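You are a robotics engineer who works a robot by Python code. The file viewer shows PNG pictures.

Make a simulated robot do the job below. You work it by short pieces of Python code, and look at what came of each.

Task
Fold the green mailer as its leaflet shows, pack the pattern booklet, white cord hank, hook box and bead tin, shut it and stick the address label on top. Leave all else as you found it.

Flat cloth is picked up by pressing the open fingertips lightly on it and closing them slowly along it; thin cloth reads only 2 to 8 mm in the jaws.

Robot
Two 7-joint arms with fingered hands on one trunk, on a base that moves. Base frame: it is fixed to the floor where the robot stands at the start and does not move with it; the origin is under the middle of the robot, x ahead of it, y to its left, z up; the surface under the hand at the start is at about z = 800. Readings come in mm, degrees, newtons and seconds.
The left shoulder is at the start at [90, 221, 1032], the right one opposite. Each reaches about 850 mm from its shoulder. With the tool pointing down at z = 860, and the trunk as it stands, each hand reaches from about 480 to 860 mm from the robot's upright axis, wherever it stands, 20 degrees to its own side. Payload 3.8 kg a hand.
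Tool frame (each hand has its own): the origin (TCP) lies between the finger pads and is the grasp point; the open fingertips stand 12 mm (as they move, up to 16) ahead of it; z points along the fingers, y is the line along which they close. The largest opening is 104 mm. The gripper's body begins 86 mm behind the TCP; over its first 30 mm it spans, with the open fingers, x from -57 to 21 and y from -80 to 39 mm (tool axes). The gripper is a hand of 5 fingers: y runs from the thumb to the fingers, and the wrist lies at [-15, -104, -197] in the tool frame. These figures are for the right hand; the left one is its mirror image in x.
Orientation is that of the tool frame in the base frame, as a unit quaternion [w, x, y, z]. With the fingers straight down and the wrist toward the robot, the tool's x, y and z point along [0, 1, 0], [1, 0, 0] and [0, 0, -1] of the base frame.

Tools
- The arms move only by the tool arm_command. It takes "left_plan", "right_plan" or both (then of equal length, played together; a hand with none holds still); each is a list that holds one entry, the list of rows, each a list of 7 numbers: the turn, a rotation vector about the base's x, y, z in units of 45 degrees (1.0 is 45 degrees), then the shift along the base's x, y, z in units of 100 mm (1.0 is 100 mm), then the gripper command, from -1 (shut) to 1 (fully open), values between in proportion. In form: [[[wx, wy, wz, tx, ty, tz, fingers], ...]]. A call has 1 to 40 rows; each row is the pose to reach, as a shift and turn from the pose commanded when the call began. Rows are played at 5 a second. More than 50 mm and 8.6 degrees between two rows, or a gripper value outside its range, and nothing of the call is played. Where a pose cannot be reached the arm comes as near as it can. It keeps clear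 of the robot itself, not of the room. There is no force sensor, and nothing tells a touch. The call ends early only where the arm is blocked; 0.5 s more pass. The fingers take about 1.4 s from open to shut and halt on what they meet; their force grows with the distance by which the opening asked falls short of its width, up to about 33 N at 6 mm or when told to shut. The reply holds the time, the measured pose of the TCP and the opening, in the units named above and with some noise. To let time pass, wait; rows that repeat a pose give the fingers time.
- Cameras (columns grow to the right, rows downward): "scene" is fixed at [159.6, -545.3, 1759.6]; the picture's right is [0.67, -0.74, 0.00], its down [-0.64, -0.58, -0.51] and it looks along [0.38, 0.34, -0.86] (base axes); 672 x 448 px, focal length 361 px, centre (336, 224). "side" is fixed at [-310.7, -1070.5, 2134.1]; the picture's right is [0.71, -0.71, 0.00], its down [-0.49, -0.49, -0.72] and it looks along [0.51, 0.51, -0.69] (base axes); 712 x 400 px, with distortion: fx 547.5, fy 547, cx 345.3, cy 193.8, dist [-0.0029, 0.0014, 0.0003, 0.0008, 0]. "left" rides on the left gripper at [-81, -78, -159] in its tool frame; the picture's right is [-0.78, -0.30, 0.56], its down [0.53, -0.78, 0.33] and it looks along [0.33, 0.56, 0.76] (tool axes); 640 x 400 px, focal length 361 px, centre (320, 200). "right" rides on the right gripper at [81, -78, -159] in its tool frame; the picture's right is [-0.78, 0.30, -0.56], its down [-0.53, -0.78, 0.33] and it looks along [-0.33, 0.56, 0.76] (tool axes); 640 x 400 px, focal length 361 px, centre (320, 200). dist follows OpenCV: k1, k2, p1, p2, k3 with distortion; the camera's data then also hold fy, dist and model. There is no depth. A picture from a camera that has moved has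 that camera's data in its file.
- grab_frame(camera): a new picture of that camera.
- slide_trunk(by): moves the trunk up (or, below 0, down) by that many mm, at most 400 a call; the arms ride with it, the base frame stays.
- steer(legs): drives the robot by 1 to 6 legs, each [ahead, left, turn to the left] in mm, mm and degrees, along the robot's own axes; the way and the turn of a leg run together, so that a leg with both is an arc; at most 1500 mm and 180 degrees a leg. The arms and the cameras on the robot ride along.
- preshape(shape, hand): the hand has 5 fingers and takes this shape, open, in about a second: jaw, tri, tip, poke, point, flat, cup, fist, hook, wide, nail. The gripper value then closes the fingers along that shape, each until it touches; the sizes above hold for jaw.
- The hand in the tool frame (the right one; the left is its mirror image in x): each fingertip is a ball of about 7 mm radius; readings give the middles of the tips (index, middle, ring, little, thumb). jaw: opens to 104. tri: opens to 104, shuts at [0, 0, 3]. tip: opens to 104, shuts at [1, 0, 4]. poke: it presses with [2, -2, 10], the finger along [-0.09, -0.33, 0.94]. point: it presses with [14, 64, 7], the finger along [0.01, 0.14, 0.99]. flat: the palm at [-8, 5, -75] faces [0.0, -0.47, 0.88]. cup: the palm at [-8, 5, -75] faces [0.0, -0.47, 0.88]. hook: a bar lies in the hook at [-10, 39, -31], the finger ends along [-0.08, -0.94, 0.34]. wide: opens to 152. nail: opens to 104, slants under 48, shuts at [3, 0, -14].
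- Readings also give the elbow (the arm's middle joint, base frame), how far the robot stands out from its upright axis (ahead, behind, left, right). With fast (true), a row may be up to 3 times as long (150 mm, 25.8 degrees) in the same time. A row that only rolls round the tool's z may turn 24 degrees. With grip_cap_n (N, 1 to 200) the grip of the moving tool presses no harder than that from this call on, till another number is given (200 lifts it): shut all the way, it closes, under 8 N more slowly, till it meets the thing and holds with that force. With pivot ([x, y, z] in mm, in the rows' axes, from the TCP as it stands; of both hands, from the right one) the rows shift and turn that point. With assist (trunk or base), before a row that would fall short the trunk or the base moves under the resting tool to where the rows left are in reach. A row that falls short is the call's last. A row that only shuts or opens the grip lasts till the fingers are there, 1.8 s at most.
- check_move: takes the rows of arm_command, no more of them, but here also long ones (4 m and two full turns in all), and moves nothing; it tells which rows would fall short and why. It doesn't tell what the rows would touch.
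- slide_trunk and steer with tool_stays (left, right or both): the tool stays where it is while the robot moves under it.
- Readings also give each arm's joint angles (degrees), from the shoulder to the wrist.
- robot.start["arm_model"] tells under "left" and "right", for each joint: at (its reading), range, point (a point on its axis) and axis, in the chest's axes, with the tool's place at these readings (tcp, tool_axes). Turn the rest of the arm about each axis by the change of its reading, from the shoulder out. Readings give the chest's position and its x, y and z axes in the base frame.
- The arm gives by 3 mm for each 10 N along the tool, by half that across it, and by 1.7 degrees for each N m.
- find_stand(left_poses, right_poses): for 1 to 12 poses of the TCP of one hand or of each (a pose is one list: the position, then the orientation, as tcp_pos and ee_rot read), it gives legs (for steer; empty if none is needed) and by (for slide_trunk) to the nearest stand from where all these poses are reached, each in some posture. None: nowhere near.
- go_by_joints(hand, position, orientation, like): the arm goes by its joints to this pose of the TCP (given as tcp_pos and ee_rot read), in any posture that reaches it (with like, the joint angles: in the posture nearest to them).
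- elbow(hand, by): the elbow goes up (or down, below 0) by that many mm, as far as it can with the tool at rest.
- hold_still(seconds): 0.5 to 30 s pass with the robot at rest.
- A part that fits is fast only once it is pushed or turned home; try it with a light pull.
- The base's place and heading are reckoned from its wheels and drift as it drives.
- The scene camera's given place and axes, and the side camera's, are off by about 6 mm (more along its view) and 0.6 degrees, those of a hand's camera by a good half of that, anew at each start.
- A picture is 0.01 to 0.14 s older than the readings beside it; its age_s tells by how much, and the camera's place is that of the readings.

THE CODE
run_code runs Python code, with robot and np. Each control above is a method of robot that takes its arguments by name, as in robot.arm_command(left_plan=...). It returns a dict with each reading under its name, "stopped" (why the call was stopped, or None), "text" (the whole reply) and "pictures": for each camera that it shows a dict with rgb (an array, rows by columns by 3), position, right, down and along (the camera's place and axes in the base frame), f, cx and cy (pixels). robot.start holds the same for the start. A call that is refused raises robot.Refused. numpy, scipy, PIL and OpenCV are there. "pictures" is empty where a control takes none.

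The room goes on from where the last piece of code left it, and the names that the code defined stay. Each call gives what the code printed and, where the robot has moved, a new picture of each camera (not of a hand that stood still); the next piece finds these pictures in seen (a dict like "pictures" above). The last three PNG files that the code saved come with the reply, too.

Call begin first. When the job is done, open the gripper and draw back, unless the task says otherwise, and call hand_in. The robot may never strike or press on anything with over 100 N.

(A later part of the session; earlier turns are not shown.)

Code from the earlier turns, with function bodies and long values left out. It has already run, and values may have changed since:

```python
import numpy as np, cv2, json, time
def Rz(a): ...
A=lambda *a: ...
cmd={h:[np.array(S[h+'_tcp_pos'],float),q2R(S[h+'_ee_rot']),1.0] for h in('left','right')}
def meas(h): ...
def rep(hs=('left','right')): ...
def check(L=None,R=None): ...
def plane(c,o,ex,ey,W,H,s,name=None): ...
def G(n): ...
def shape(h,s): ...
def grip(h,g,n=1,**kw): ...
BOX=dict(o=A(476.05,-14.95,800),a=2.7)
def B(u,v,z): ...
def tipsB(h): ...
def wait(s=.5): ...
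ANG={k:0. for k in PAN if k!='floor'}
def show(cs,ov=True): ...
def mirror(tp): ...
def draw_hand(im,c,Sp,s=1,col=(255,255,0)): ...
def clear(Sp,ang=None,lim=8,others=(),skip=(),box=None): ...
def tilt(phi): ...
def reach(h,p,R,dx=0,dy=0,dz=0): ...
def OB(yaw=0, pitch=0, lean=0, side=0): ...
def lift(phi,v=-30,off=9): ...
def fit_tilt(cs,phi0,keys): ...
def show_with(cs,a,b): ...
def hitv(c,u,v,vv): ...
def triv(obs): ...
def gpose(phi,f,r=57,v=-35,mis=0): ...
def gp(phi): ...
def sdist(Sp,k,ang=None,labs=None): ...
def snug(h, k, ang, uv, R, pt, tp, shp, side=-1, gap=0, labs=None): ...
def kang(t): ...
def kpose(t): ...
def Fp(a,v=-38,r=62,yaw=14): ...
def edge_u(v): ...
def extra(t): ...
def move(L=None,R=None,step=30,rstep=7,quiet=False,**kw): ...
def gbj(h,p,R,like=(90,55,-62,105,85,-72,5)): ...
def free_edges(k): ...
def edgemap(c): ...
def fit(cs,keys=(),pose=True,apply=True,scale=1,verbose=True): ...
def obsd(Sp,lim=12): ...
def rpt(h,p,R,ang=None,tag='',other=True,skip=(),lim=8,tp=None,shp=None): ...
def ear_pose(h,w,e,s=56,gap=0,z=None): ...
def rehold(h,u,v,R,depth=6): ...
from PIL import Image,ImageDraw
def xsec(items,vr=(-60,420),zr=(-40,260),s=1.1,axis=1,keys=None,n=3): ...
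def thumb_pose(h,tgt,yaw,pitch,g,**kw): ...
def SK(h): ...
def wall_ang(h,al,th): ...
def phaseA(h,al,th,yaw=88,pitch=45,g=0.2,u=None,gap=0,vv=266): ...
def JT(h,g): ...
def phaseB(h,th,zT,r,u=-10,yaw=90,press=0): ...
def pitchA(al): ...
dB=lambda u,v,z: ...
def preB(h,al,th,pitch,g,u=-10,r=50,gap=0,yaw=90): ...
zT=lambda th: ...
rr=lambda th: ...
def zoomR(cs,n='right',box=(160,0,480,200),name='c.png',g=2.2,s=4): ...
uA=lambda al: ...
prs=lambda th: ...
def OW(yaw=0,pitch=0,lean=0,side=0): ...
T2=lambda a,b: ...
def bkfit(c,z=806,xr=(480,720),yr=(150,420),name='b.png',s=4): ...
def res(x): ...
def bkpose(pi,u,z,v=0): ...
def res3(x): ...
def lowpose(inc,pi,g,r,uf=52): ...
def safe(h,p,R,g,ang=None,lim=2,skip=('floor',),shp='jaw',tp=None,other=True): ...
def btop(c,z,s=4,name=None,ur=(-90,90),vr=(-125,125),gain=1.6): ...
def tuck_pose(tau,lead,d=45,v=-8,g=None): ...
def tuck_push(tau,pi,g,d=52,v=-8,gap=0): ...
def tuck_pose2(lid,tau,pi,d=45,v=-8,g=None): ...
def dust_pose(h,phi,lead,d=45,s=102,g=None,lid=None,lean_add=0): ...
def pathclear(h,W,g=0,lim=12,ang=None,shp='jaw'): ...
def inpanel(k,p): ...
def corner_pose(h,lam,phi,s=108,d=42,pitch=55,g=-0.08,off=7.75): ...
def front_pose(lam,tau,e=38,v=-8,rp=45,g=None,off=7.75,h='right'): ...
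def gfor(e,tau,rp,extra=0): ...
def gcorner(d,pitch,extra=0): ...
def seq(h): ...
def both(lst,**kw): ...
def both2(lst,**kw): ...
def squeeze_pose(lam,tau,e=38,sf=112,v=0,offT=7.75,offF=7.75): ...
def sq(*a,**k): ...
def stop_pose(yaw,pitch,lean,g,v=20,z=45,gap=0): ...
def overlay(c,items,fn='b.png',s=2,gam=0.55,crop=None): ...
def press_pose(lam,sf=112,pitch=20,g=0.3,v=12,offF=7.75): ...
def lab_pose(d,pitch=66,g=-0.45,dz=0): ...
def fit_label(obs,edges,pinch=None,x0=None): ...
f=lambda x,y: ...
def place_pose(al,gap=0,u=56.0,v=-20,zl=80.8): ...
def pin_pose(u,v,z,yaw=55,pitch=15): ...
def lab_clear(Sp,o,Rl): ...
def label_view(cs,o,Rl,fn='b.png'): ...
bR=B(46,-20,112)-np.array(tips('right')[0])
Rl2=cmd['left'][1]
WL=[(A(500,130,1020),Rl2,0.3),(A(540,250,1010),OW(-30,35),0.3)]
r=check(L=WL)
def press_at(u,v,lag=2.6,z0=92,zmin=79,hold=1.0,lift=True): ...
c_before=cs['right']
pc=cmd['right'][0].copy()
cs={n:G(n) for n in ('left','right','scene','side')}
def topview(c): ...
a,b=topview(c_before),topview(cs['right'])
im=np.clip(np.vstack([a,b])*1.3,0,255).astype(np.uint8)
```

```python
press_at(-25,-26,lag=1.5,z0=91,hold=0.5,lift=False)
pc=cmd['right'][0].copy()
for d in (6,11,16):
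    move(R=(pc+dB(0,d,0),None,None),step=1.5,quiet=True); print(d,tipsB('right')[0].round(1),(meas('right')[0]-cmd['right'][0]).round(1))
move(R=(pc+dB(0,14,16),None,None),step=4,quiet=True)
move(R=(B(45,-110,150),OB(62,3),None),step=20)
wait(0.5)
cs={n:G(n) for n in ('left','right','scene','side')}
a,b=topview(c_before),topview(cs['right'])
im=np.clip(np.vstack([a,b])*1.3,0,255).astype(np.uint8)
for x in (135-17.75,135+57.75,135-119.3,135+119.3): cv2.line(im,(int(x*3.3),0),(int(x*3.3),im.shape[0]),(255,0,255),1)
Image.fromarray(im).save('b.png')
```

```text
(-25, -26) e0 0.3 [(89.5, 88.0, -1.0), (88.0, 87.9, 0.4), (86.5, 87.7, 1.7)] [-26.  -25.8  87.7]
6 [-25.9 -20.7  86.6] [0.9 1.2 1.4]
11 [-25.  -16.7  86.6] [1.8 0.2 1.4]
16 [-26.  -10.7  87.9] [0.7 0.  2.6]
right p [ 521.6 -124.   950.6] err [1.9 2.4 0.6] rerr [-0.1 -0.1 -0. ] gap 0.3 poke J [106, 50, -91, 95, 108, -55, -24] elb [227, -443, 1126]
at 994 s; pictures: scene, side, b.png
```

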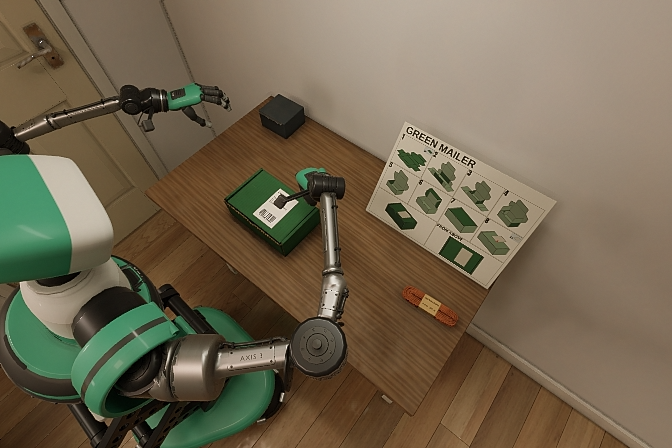

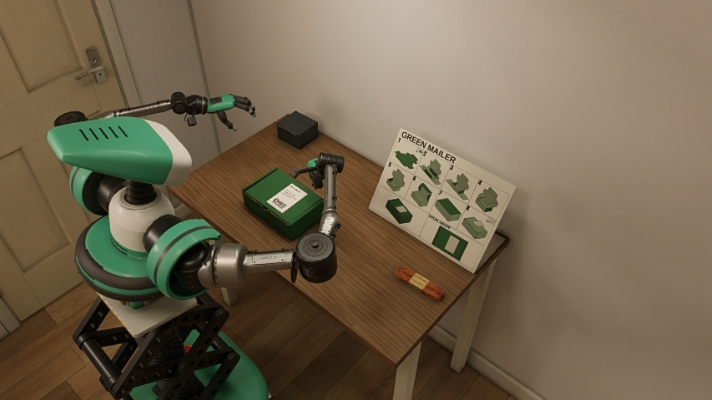

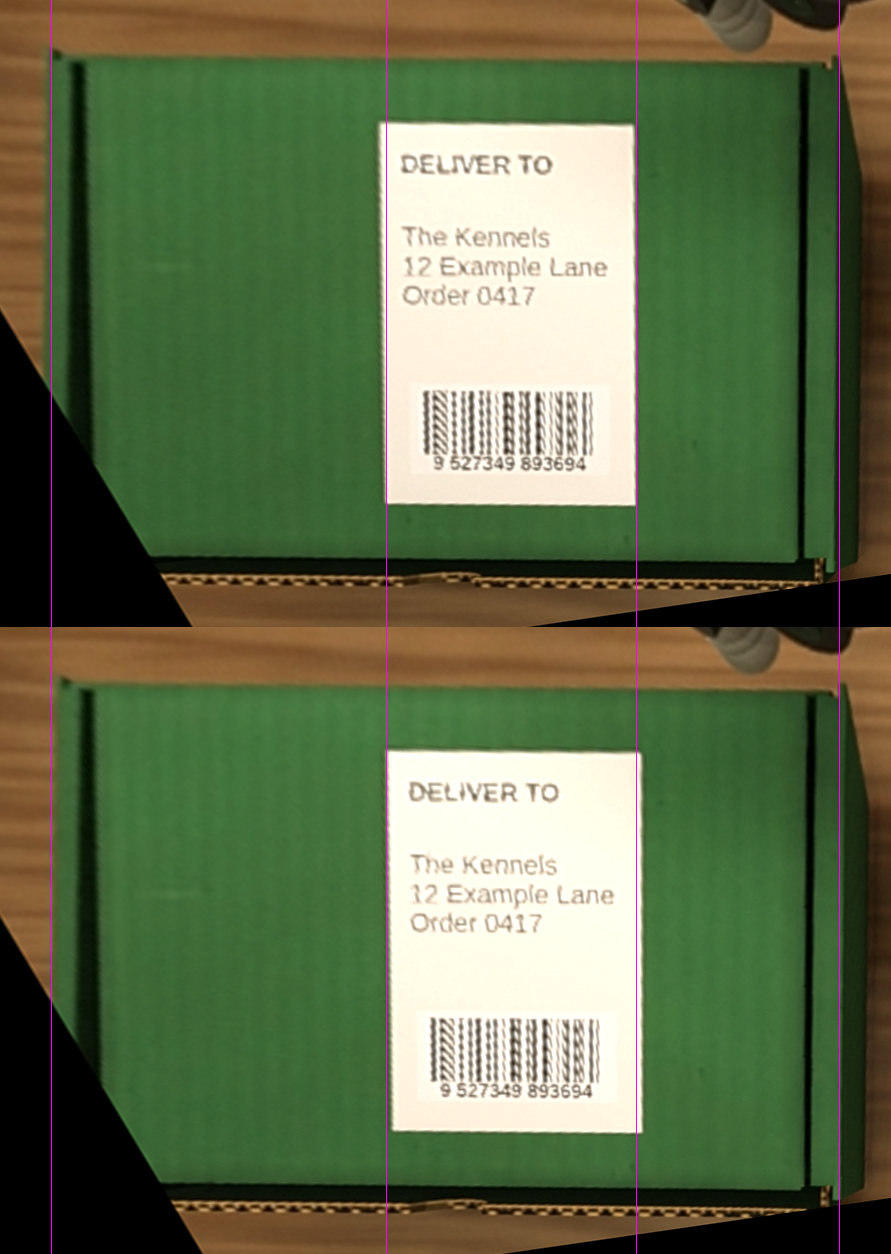

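```python
W=[(B(50,-180,200),OB(62,3),None),(A(520,-300,1020),OW(60,10),None)]
r=check(R=W); assert 'every row' in r['text']
move(R=W,step=25)
shape('right','jaw')
grip('right',1,1,grip_cap_n=200); grip('left',1,1,grip_cap_n=200)
wait(15)
rep(['left','right'])
cs={n:G(n) for n in ('left','right','scene','side')}
s0=robot.start['pictures']['scene']['rgb']; s1=cs['scene']['rgb']
crop=(130,70,570,400)
f=lambda im:cv2.resize(np.clip(im[crop[1]:crop[3],crop[0]:crop[2]]*1.25,0,255).astype(np.uint8),None,fx=2,fy=2,interpolation=cv2.INTER_CUBIC)
d=np.abs(s0.astype(int)-s1.astype(int)).astype(np.uint8)
Image.fromarray(np.vstack([np.hstack([f(s0),f(s1)]),np.hstack([f(np.clip(d*2.,0,255)),f(s1)*0])])).save('b.png')
ANG['F']=86.5; show(cs,False)
```

```text
every row is in reach
right fingertips at the last pose, as now bent (base frame): [[520.0, -298.0, 1017.0], [523.0, -314.0, 1066.0], [534.0, -326.0, 1074.0], [543.0, -335.0, 1079.0], [511.0, -305.0, 1060.0]]
right p [ 521.4 -298.8 1019.9] err [ 1.4  1.2 -0.1] rerr [ 0.1 -0.4  0.1] gap 0.3 poke J [107, 68, -83, 87, 124, -67, -45] elb [153, -497, 1124]
left p [ 540.5  250.5 1007.5] err [ 0.5  0.5 -2.5] rerr [0.2 0.1 0.3] gap 97.9 jaw J [54, 86, -41, 115, 91, -22, -3] elb [75, 497, 1093]
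right p [ 521.8 -298.9 1019.8] err [ 1.8  1.1 -0.2] rerr [-0.2 -0.2  0.2] gap 98.3 jaw J [107, 68, -83, 87, 123, -67, -45] elb [153, -497, 1124]
at 1019 s; pictures: scene, right, left, side, b.png, a.png
```

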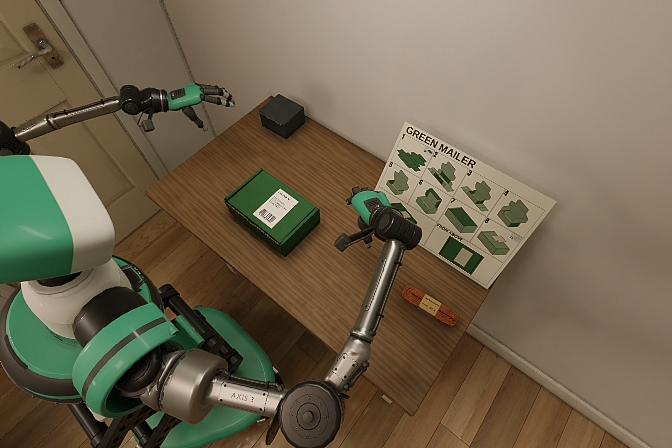

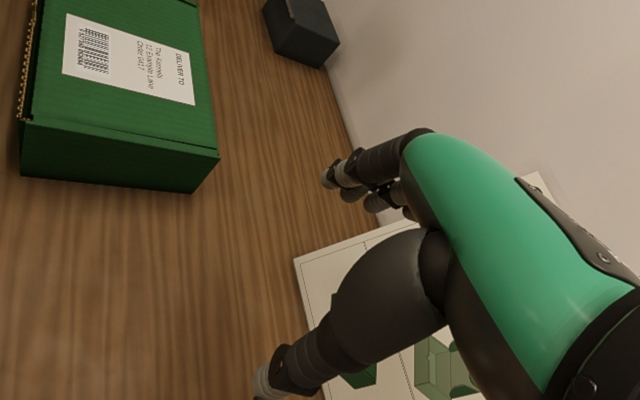

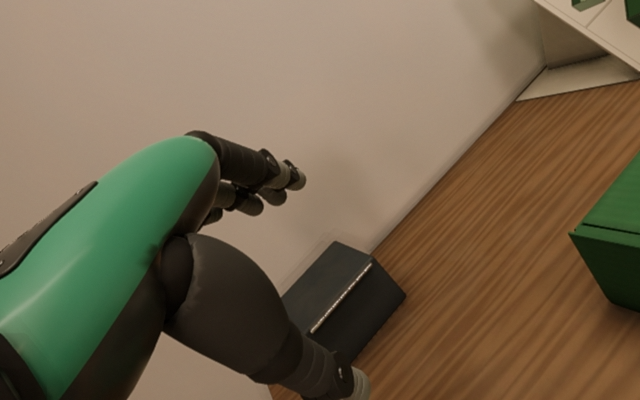

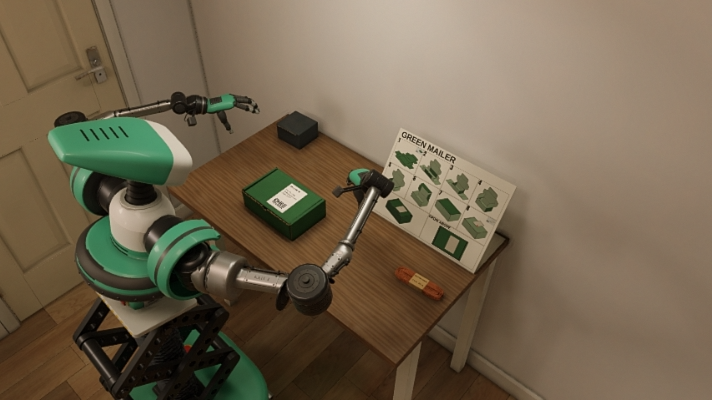

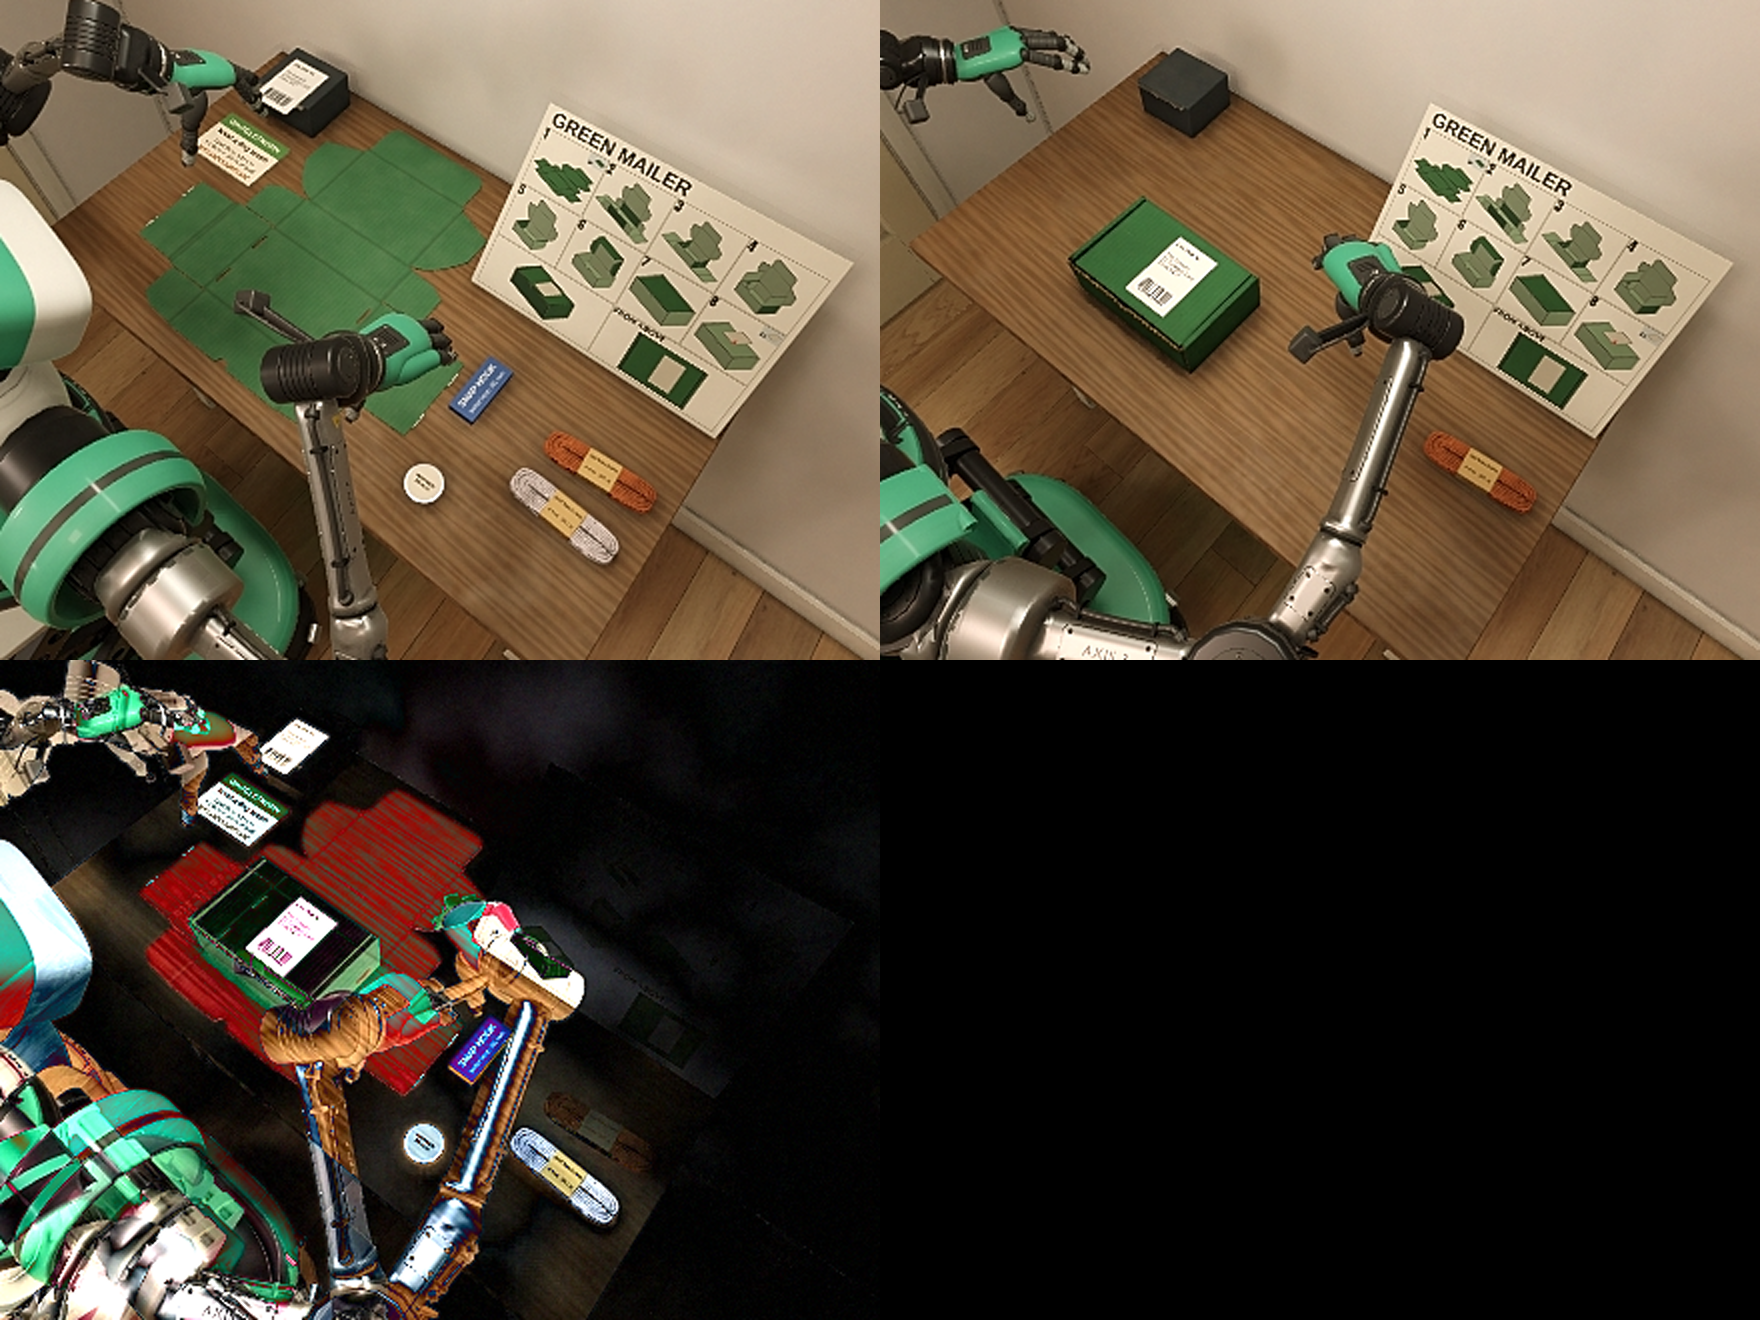

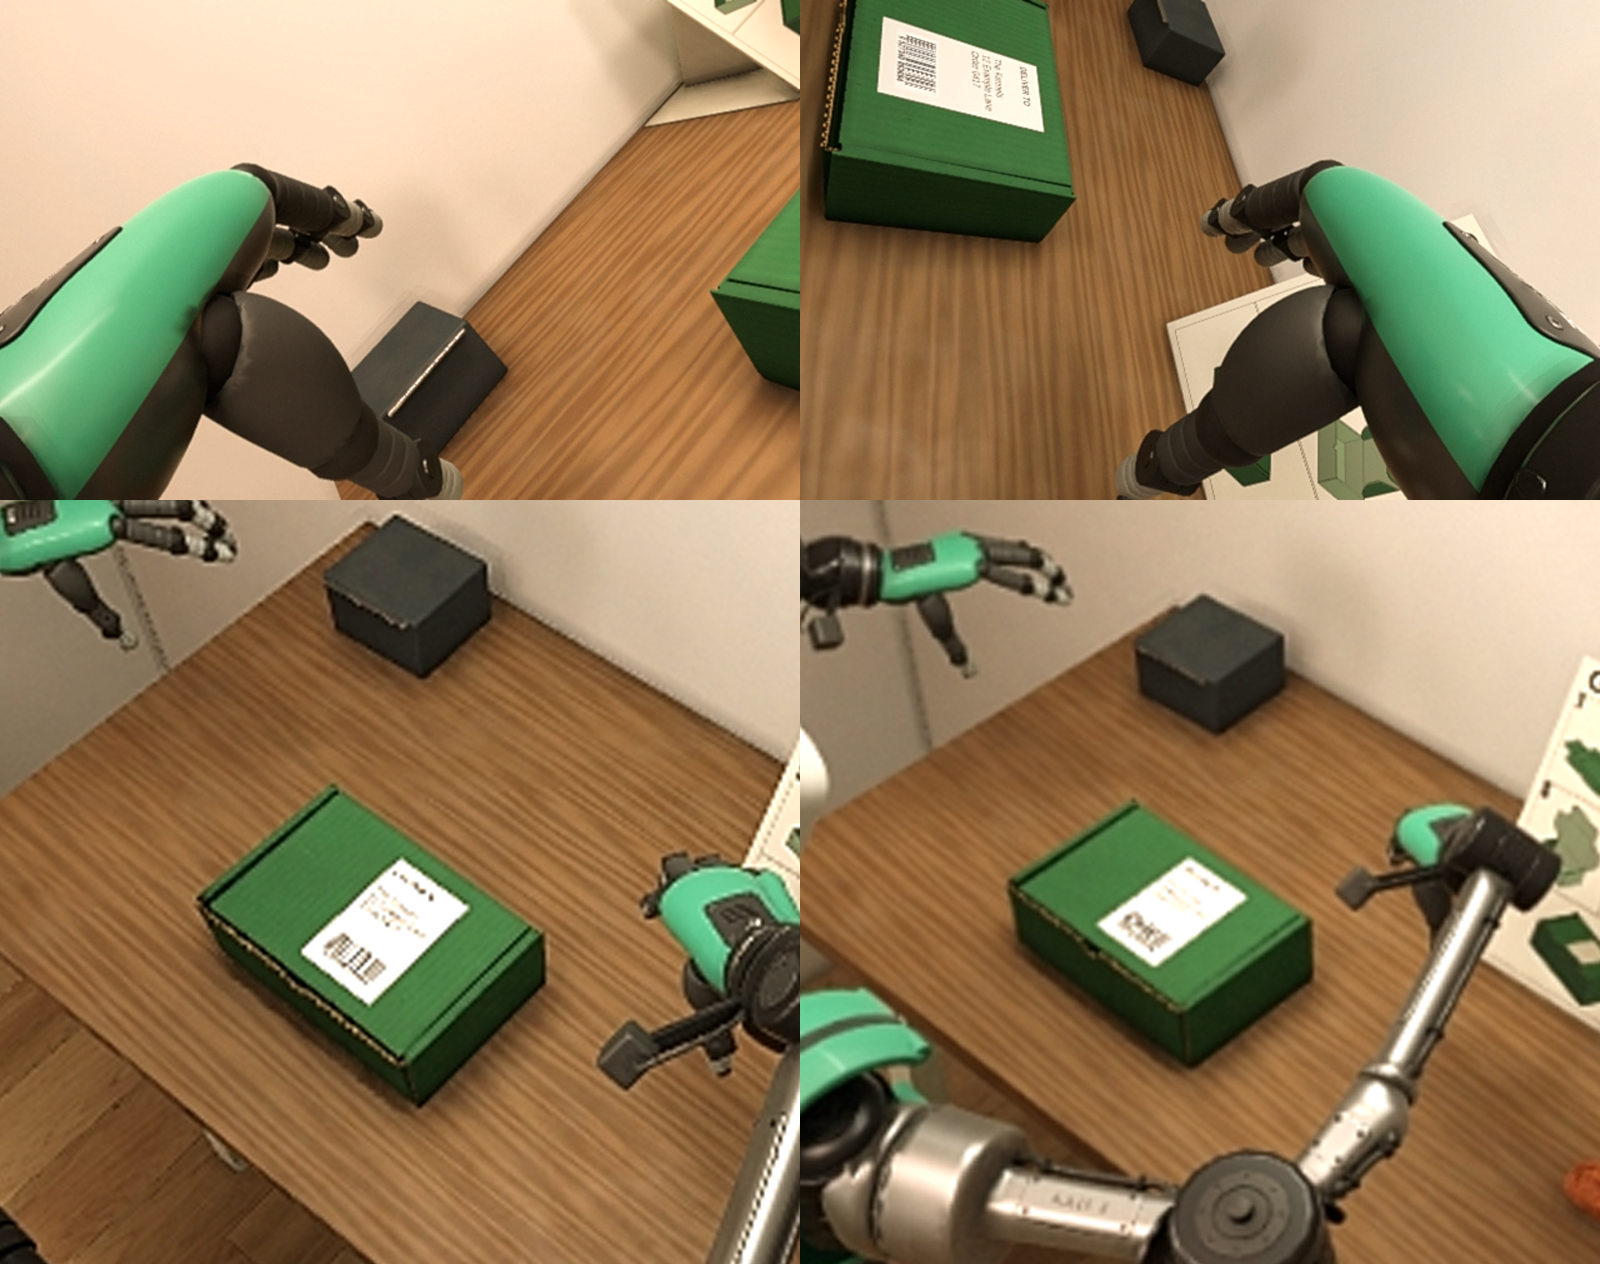

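Request:
hand_in()

```text
Handed in.
```

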